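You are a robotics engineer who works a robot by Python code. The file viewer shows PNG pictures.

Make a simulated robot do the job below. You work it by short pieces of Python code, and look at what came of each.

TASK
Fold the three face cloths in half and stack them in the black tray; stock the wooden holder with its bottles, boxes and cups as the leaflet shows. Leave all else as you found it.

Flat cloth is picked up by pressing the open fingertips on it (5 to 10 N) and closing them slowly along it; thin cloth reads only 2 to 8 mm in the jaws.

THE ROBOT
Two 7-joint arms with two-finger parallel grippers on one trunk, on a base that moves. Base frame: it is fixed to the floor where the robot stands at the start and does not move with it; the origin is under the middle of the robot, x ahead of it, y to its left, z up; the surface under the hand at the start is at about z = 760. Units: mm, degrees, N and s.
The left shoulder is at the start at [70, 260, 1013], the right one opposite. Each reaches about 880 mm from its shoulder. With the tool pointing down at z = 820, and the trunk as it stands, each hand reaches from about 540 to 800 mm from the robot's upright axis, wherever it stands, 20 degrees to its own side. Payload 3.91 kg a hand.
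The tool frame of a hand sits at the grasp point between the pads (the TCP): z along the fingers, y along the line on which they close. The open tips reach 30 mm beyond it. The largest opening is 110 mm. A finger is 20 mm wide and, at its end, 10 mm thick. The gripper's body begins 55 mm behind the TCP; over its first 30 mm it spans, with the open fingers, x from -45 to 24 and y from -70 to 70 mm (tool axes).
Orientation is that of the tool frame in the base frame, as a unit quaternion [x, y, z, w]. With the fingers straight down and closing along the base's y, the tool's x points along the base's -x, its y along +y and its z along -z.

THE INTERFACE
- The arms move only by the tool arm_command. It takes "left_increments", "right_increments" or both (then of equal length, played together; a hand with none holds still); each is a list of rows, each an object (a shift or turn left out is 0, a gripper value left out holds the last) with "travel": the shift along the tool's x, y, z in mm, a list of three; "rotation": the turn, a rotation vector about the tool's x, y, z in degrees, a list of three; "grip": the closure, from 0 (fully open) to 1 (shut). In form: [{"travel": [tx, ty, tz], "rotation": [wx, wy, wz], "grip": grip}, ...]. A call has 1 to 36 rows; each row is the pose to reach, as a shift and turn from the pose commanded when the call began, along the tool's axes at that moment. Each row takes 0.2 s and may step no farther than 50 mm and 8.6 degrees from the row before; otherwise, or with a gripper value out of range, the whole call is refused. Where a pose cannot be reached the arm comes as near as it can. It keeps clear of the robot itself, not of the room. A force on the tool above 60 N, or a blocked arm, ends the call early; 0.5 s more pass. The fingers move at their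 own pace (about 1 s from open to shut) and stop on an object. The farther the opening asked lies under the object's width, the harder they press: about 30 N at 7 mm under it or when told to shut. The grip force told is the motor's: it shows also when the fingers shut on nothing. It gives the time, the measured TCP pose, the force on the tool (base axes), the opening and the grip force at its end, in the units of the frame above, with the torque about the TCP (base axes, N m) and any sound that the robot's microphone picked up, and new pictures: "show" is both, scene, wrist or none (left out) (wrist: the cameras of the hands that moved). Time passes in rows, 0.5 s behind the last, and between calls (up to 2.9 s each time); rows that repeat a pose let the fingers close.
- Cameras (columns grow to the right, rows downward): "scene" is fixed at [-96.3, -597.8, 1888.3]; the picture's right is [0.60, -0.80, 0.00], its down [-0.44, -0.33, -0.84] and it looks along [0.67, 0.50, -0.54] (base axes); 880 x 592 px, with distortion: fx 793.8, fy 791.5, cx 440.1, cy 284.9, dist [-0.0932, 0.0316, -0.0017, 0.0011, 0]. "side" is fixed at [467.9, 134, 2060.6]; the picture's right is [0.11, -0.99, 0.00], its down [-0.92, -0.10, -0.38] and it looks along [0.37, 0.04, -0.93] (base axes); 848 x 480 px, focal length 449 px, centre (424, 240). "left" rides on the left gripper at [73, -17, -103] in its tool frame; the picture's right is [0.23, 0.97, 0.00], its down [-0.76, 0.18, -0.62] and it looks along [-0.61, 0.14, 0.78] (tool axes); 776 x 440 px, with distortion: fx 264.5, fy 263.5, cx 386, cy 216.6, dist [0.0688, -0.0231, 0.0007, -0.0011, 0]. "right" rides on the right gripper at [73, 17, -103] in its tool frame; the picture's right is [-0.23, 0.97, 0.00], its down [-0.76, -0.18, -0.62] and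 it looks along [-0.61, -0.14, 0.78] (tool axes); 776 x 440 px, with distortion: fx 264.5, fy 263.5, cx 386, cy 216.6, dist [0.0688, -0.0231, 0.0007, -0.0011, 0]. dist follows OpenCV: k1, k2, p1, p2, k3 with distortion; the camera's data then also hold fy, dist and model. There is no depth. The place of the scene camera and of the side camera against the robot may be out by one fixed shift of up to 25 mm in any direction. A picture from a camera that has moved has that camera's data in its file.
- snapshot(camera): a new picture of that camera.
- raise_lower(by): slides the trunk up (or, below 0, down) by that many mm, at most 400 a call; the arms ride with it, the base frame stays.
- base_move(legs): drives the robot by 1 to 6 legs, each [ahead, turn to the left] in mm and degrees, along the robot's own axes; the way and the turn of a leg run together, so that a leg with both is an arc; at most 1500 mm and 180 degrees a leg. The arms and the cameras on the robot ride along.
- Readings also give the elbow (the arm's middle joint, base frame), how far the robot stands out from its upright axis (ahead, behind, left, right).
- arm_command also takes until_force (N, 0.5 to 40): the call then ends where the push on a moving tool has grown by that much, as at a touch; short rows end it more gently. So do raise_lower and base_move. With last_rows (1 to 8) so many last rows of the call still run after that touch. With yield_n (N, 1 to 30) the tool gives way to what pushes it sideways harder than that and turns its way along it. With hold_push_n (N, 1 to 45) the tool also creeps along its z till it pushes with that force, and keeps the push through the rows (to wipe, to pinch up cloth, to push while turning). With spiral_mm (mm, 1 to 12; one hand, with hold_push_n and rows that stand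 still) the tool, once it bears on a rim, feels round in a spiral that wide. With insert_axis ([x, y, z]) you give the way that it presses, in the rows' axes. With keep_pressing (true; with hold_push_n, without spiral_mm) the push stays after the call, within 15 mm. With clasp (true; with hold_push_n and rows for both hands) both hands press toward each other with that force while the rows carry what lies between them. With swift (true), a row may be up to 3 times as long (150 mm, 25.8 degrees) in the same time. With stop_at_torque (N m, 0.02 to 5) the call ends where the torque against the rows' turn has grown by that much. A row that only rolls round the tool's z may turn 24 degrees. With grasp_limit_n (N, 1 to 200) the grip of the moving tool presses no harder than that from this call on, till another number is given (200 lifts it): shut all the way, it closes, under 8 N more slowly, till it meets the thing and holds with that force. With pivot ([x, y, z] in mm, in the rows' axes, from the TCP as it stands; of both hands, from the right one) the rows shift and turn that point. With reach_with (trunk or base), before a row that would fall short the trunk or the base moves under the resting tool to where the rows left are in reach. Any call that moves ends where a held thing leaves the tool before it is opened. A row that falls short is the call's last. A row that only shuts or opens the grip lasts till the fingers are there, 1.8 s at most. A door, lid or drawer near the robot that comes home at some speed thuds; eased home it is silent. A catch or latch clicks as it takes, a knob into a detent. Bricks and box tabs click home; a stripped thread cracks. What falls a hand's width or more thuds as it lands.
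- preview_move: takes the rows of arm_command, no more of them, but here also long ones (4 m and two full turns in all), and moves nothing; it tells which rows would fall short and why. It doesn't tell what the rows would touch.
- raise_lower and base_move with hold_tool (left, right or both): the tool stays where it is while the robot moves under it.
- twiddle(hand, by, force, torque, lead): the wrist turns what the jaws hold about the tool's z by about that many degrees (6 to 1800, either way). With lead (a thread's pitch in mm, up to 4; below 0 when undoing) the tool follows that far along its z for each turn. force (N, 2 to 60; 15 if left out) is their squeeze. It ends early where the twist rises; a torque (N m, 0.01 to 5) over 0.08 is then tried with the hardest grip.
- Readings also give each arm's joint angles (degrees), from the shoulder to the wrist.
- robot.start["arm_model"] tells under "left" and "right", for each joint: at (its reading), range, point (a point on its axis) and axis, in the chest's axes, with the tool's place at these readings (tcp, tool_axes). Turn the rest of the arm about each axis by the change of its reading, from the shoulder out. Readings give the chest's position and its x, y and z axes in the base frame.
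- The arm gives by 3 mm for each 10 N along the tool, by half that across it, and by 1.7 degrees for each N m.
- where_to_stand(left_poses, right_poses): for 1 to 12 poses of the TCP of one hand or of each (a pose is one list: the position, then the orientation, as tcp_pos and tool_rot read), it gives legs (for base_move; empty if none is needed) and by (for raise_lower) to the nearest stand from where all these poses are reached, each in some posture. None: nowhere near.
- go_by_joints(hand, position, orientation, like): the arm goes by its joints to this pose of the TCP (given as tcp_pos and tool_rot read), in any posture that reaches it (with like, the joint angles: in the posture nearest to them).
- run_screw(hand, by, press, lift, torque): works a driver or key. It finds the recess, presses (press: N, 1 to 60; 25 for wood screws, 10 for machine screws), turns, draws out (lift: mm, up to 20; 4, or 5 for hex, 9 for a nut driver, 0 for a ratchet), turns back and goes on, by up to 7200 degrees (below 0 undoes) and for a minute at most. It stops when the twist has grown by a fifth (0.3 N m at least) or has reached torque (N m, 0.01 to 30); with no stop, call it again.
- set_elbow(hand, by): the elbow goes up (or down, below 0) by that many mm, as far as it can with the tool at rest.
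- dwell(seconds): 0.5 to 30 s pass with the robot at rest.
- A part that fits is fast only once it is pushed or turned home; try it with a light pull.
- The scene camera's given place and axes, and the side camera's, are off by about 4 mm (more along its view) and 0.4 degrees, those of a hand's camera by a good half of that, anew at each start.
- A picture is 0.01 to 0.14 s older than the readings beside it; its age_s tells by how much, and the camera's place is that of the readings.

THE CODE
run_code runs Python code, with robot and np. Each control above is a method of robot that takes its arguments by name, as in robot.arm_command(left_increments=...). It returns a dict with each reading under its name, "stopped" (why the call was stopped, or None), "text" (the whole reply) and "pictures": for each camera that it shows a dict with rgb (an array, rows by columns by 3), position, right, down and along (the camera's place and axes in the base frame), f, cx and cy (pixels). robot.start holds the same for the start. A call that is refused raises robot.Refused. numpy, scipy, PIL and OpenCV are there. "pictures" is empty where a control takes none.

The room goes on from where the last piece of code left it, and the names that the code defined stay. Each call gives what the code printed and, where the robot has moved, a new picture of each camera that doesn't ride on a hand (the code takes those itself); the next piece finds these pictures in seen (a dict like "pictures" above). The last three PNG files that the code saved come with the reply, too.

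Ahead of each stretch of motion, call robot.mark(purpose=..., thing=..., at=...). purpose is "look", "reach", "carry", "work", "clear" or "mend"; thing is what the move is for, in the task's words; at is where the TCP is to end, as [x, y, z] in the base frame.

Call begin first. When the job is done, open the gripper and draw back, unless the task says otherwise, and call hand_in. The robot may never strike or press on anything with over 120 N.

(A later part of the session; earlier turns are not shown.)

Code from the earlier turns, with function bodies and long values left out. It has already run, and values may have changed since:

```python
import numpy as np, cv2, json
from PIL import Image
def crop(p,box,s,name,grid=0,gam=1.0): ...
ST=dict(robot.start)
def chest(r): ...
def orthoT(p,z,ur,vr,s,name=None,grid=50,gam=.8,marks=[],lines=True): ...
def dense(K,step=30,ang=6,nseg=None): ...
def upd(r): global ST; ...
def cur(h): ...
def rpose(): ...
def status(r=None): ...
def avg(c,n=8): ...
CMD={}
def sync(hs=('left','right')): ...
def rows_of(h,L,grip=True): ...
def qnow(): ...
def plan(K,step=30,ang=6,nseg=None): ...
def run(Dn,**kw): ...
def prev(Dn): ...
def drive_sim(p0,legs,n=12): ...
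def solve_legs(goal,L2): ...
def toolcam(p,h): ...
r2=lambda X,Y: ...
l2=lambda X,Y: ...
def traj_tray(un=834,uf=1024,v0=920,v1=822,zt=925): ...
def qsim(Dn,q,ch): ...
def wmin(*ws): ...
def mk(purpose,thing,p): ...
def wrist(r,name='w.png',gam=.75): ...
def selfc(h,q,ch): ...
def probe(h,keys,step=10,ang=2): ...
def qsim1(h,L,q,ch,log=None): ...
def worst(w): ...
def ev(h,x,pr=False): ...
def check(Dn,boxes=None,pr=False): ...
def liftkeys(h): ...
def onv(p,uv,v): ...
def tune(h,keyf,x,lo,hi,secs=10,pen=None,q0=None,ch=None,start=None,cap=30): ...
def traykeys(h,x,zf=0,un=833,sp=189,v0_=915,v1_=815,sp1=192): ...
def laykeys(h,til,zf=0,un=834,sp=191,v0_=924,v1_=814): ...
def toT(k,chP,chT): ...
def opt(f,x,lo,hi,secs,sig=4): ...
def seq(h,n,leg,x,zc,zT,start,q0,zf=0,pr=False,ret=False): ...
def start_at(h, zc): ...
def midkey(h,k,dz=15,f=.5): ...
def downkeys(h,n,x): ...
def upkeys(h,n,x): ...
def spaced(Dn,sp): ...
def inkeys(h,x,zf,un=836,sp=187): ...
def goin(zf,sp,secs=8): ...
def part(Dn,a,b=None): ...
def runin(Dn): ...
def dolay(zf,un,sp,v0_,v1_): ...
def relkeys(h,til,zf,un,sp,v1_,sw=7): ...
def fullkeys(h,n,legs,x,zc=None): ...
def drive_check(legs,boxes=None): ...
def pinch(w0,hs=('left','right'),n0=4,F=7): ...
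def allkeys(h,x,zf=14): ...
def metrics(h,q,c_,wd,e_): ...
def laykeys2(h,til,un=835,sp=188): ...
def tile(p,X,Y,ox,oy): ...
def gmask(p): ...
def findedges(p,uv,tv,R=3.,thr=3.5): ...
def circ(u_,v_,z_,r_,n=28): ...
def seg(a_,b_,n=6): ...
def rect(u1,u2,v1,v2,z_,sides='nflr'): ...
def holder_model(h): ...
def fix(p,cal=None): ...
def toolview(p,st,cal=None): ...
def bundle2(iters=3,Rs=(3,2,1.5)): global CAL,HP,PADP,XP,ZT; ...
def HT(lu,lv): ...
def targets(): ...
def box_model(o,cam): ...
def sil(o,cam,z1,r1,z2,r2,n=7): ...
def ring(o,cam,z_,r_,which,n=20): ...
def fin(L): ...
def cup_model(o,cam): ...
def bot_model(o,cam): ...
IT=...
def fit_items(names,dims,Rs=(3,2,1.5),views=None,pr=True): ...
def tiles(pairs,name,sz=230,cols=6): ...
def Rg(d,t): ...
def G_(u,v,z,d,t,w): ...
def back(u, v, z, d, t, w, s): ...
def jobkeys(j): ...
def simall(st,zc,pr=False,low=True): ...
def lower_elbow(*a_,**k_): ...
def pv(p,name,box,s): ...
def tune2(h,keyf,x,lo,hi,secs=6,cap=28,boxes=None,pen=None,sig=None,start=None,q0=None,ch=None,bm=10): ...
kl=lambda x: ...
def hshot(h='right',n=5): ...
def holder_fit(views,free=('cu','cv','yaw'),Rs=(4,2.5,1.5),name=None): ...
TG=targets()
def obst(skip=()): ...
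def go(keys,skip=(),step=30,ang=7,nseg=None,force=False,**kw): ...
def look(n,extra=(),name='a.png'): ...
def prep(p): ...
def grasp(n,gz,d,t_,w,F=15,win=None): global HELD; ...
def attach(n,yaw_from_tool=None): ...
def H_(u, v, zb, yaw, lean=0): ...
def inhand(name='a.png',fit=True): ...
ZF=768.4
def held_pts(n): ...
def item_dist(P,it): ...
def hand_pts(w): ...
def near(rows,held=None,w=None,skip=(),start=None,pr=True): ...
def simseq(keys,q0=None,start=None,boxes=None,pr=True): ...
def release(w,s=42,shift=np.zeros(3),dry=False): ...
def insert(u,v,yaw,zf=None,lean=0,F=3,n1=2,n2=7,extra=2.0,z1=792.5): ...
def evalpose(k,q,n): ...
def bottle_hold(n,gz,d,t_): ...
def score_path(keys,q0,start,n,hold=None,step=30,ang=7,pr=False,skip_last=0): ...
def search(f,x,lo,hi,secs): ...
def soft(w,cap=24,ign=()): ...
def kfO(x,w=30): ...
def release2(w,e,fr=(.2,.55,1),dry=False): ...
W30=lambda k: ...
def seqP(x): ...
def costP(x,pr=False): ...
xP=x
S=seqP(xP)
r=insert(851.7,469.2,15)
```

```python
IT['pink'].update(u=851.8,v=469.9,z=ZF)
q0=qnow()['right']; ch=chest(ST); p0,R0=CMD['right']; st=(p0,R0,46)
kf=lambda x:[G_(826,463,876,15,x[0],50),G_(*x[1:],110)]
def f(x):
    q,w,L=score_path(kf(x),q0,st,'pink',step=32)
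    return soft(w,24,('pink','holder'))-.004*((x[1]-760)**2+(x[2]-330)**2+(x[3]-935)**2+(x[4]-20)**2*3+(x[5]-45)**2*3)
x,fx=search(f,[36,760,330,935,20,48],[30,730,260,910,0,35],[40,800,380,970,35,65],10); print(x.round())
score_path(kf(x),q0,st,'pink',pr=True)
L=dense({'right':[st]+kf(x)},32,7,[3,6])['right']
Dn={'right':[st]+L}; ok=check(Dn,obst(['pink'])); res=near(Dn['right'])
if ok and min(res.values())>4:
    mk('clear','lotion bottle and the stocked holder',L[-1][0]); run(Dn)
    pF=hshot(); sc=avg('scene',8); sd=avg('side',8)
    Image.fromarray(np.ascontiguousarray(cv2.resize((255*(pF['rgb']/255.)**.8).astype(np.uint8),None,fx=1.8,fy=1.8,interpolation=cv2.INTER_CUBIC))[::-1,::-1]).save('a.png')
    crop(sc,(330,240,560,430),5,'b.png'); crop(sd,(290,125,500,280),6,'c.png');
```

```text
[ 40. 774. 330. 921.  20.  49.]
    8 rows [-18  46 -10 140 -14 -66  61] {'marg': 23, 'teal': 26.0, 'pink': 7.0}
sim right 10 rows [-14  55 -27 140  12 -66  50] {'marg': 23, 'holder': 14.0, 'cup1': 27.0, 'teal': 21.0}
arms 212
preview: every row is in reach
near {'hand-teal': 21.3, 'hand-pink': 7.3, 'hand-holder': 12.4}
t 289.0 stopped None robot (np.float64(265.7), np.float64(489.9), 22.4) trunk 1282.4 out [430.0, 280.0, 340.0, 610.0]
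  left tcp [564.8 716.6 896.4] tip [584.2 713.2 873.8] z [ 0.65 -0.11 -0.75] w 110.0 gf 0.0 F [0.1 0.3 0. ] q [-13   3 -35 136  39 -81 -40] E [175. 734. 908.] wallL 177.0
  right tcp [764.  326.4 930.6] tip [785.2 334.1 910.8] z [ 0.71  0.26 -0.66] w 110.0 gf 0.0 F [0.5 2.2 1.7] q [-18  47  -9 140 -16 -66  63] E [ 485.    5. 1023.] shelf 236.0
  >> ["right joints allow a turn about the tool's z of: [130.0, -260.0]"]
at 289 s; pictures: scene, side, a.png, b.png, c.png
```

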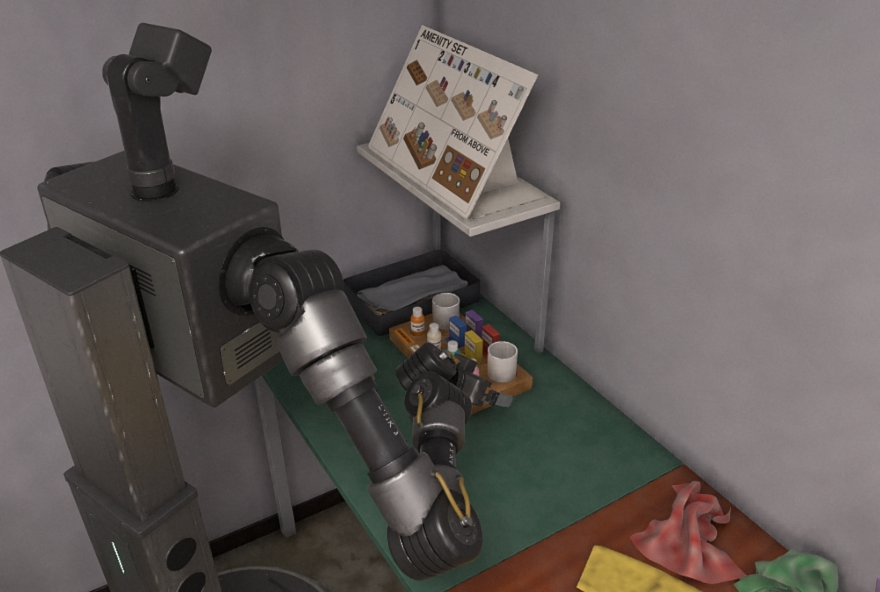

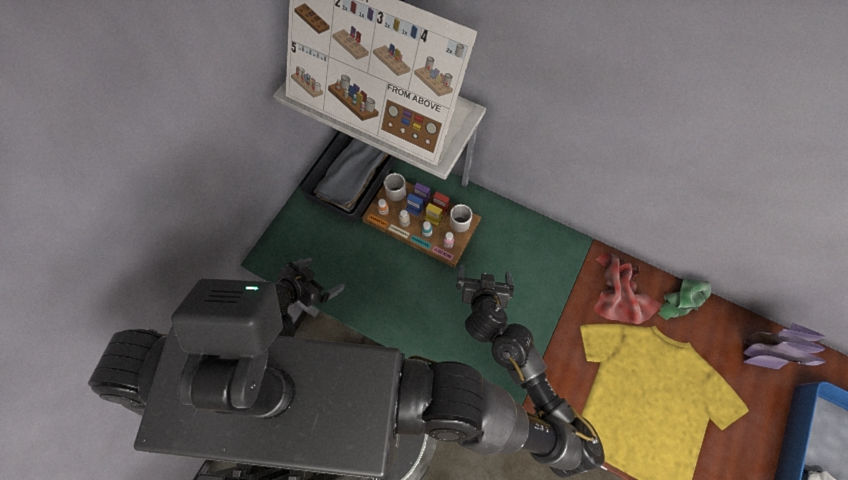

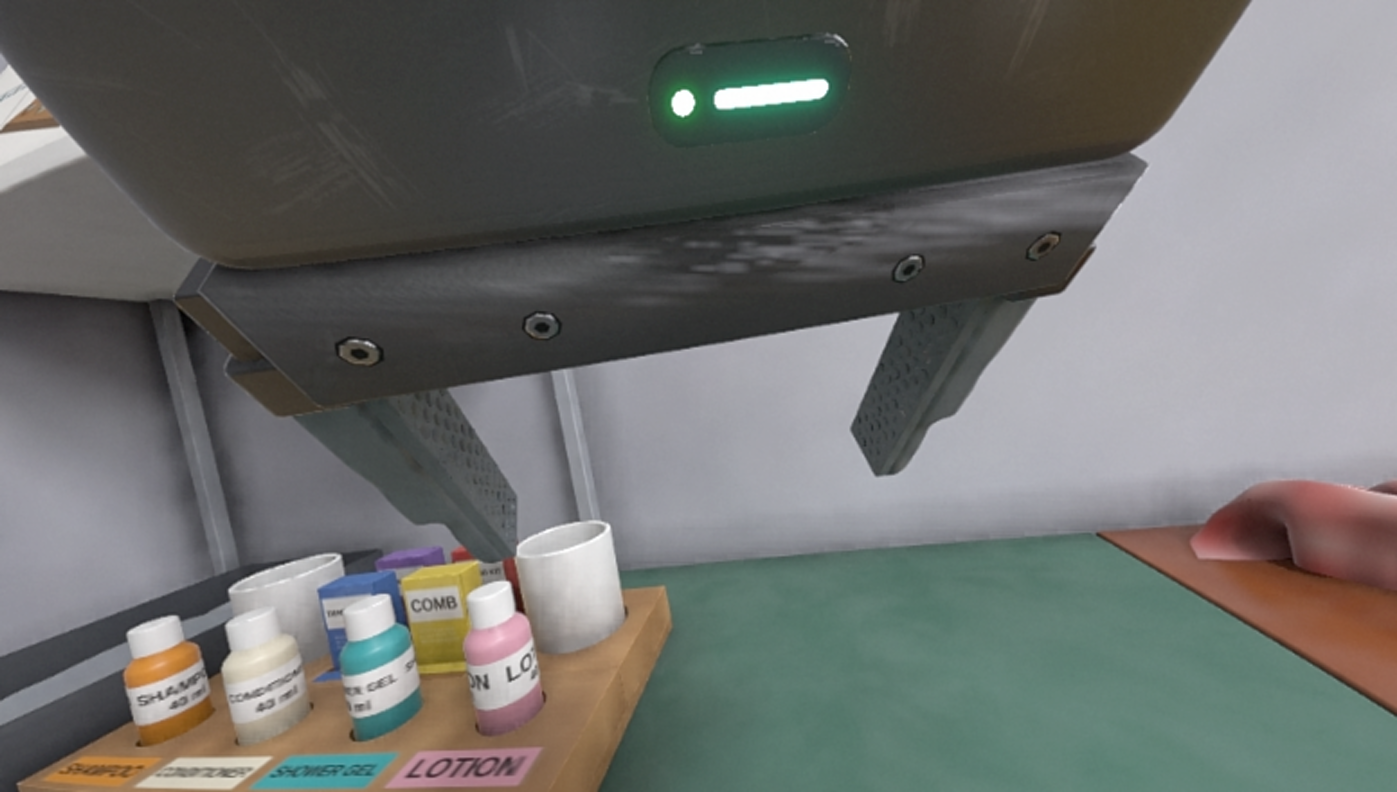

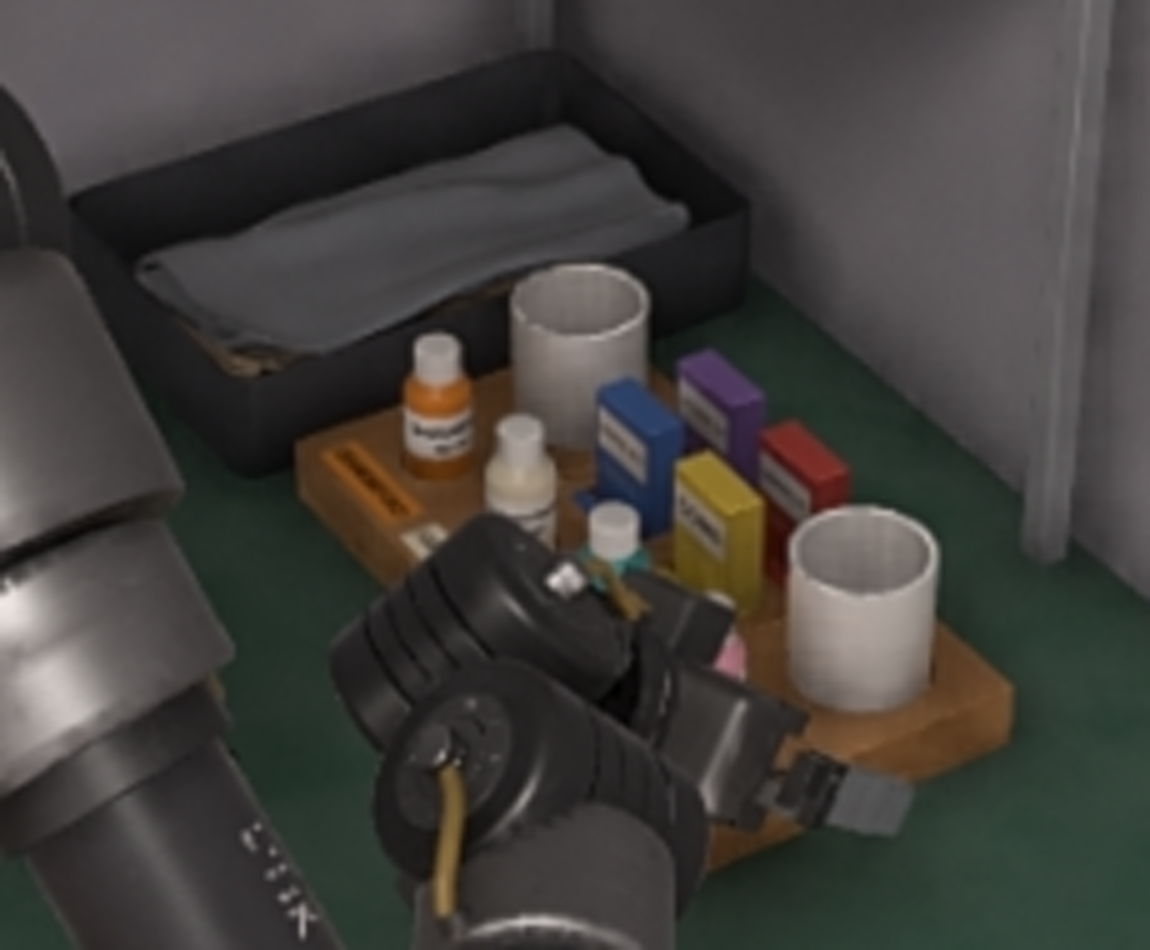

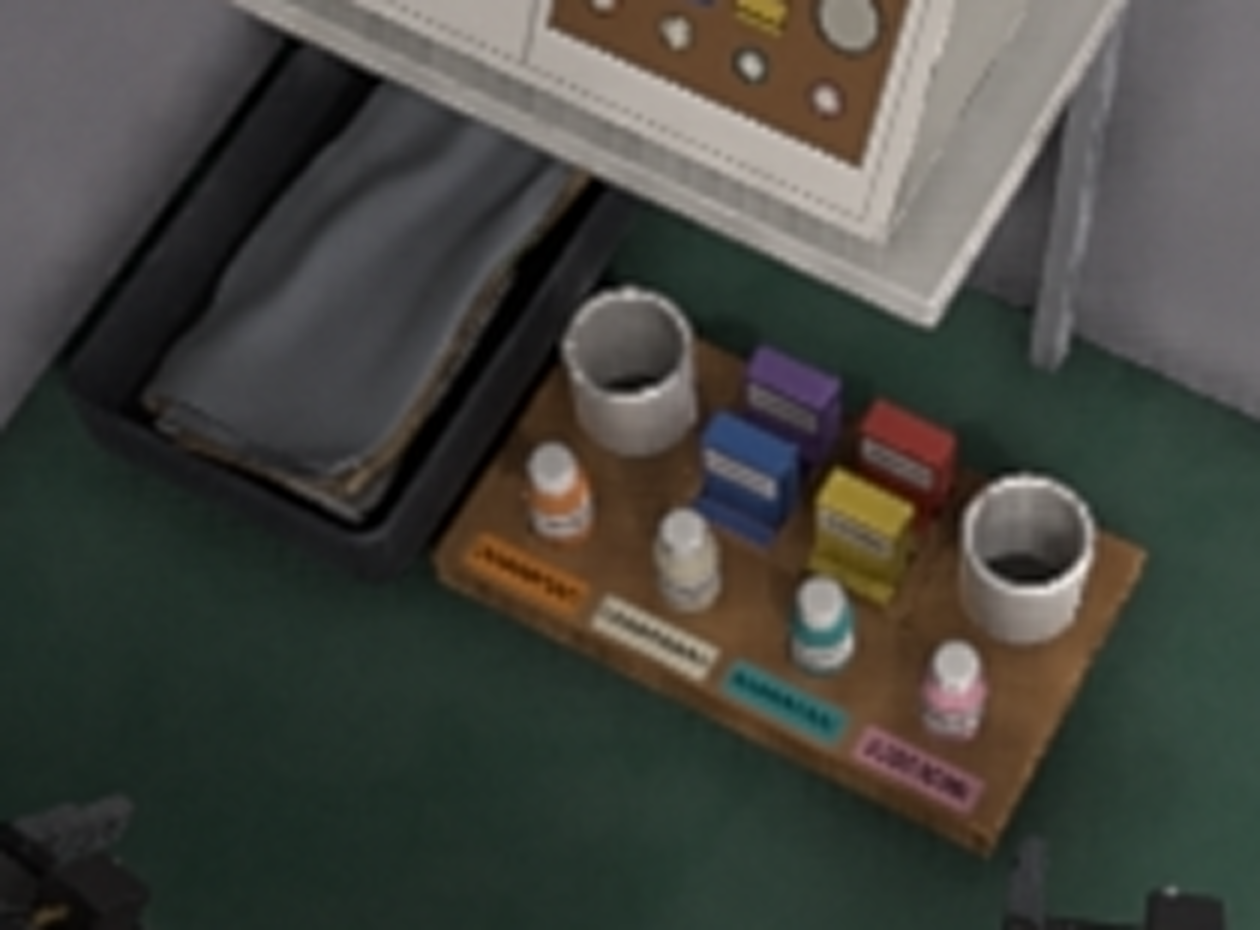

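```python
P0=robot.start['pictures']
rows_=[]
for nm,now in(('scene',sc),('side',sd)):
    a=P0[nm]['rgb'].astype(float); b=now['rgb'].astype(float); b2=b*np.median(a)/np.median(b)
    dd=cv2.GaussianBlur(np.abs(a-b2).max(2),(0,0),1.2)
    im=np.hstack([a,np.repeat(np.clip(dd*5,0,255)[...,None],3,2)]).astype(np.uint8)
    Image.fromarray(im).save('a.png' if nm=='scene' else 'b.png')
pl=hshot('left'); Image.fromarray(np.ascontiguousarray(cv2.resize((255*(pl['rgb']/255.)**.7).astype(np.uint8),None,fx=1.8,fy=1.8,interpolation=cv2.INTER_CUBIC))[::-1,::-1]).save('c.png')
near([(*CMD['right'],110)],pr=False).items().__len__(); res=near([(*CMD['right'],110)],pr=False); print({k:round(v) for k,v in sorted(res.items(),key=lambda t:t[1])[:3]})
```

```text
{'hand-pink': 114, 'hand-holder': 122, 'hand-cup1': 160}
at 289 s; pictures: a.png, b.png, c.png
```

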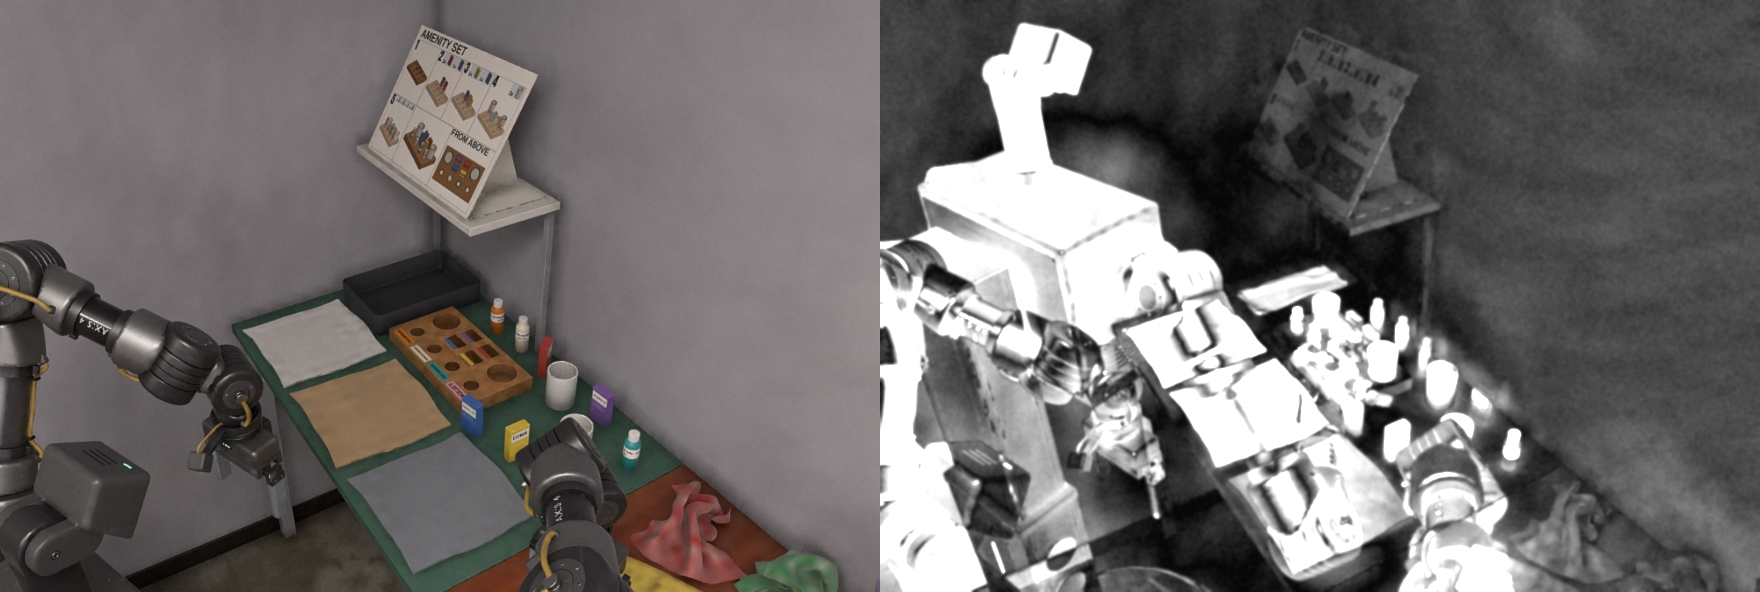

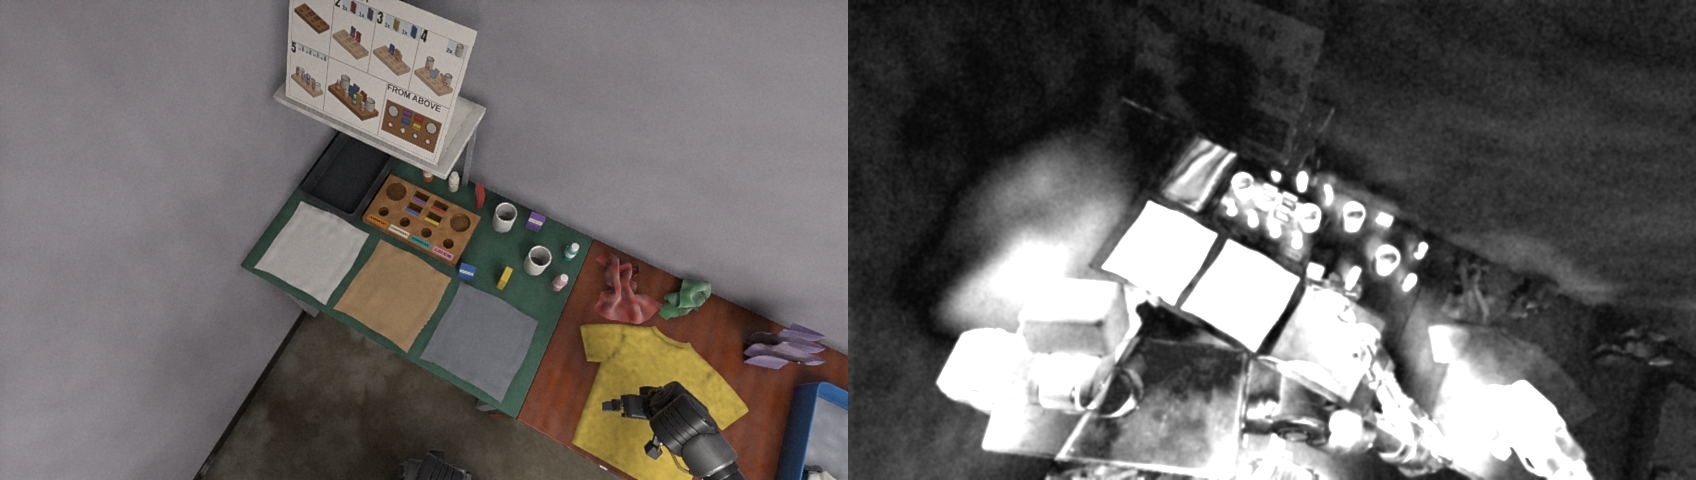

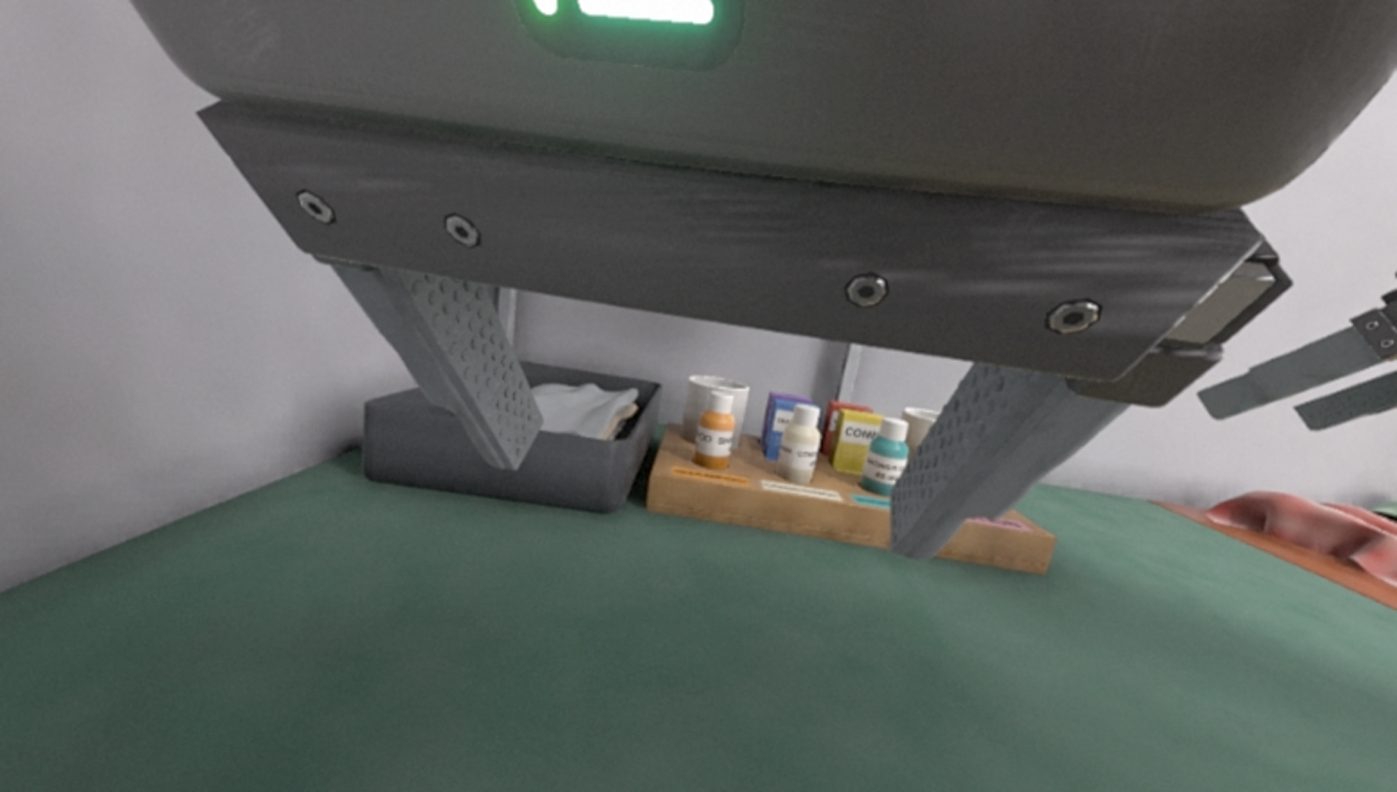

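Request:
hand_in()

```text
Handed in.
```

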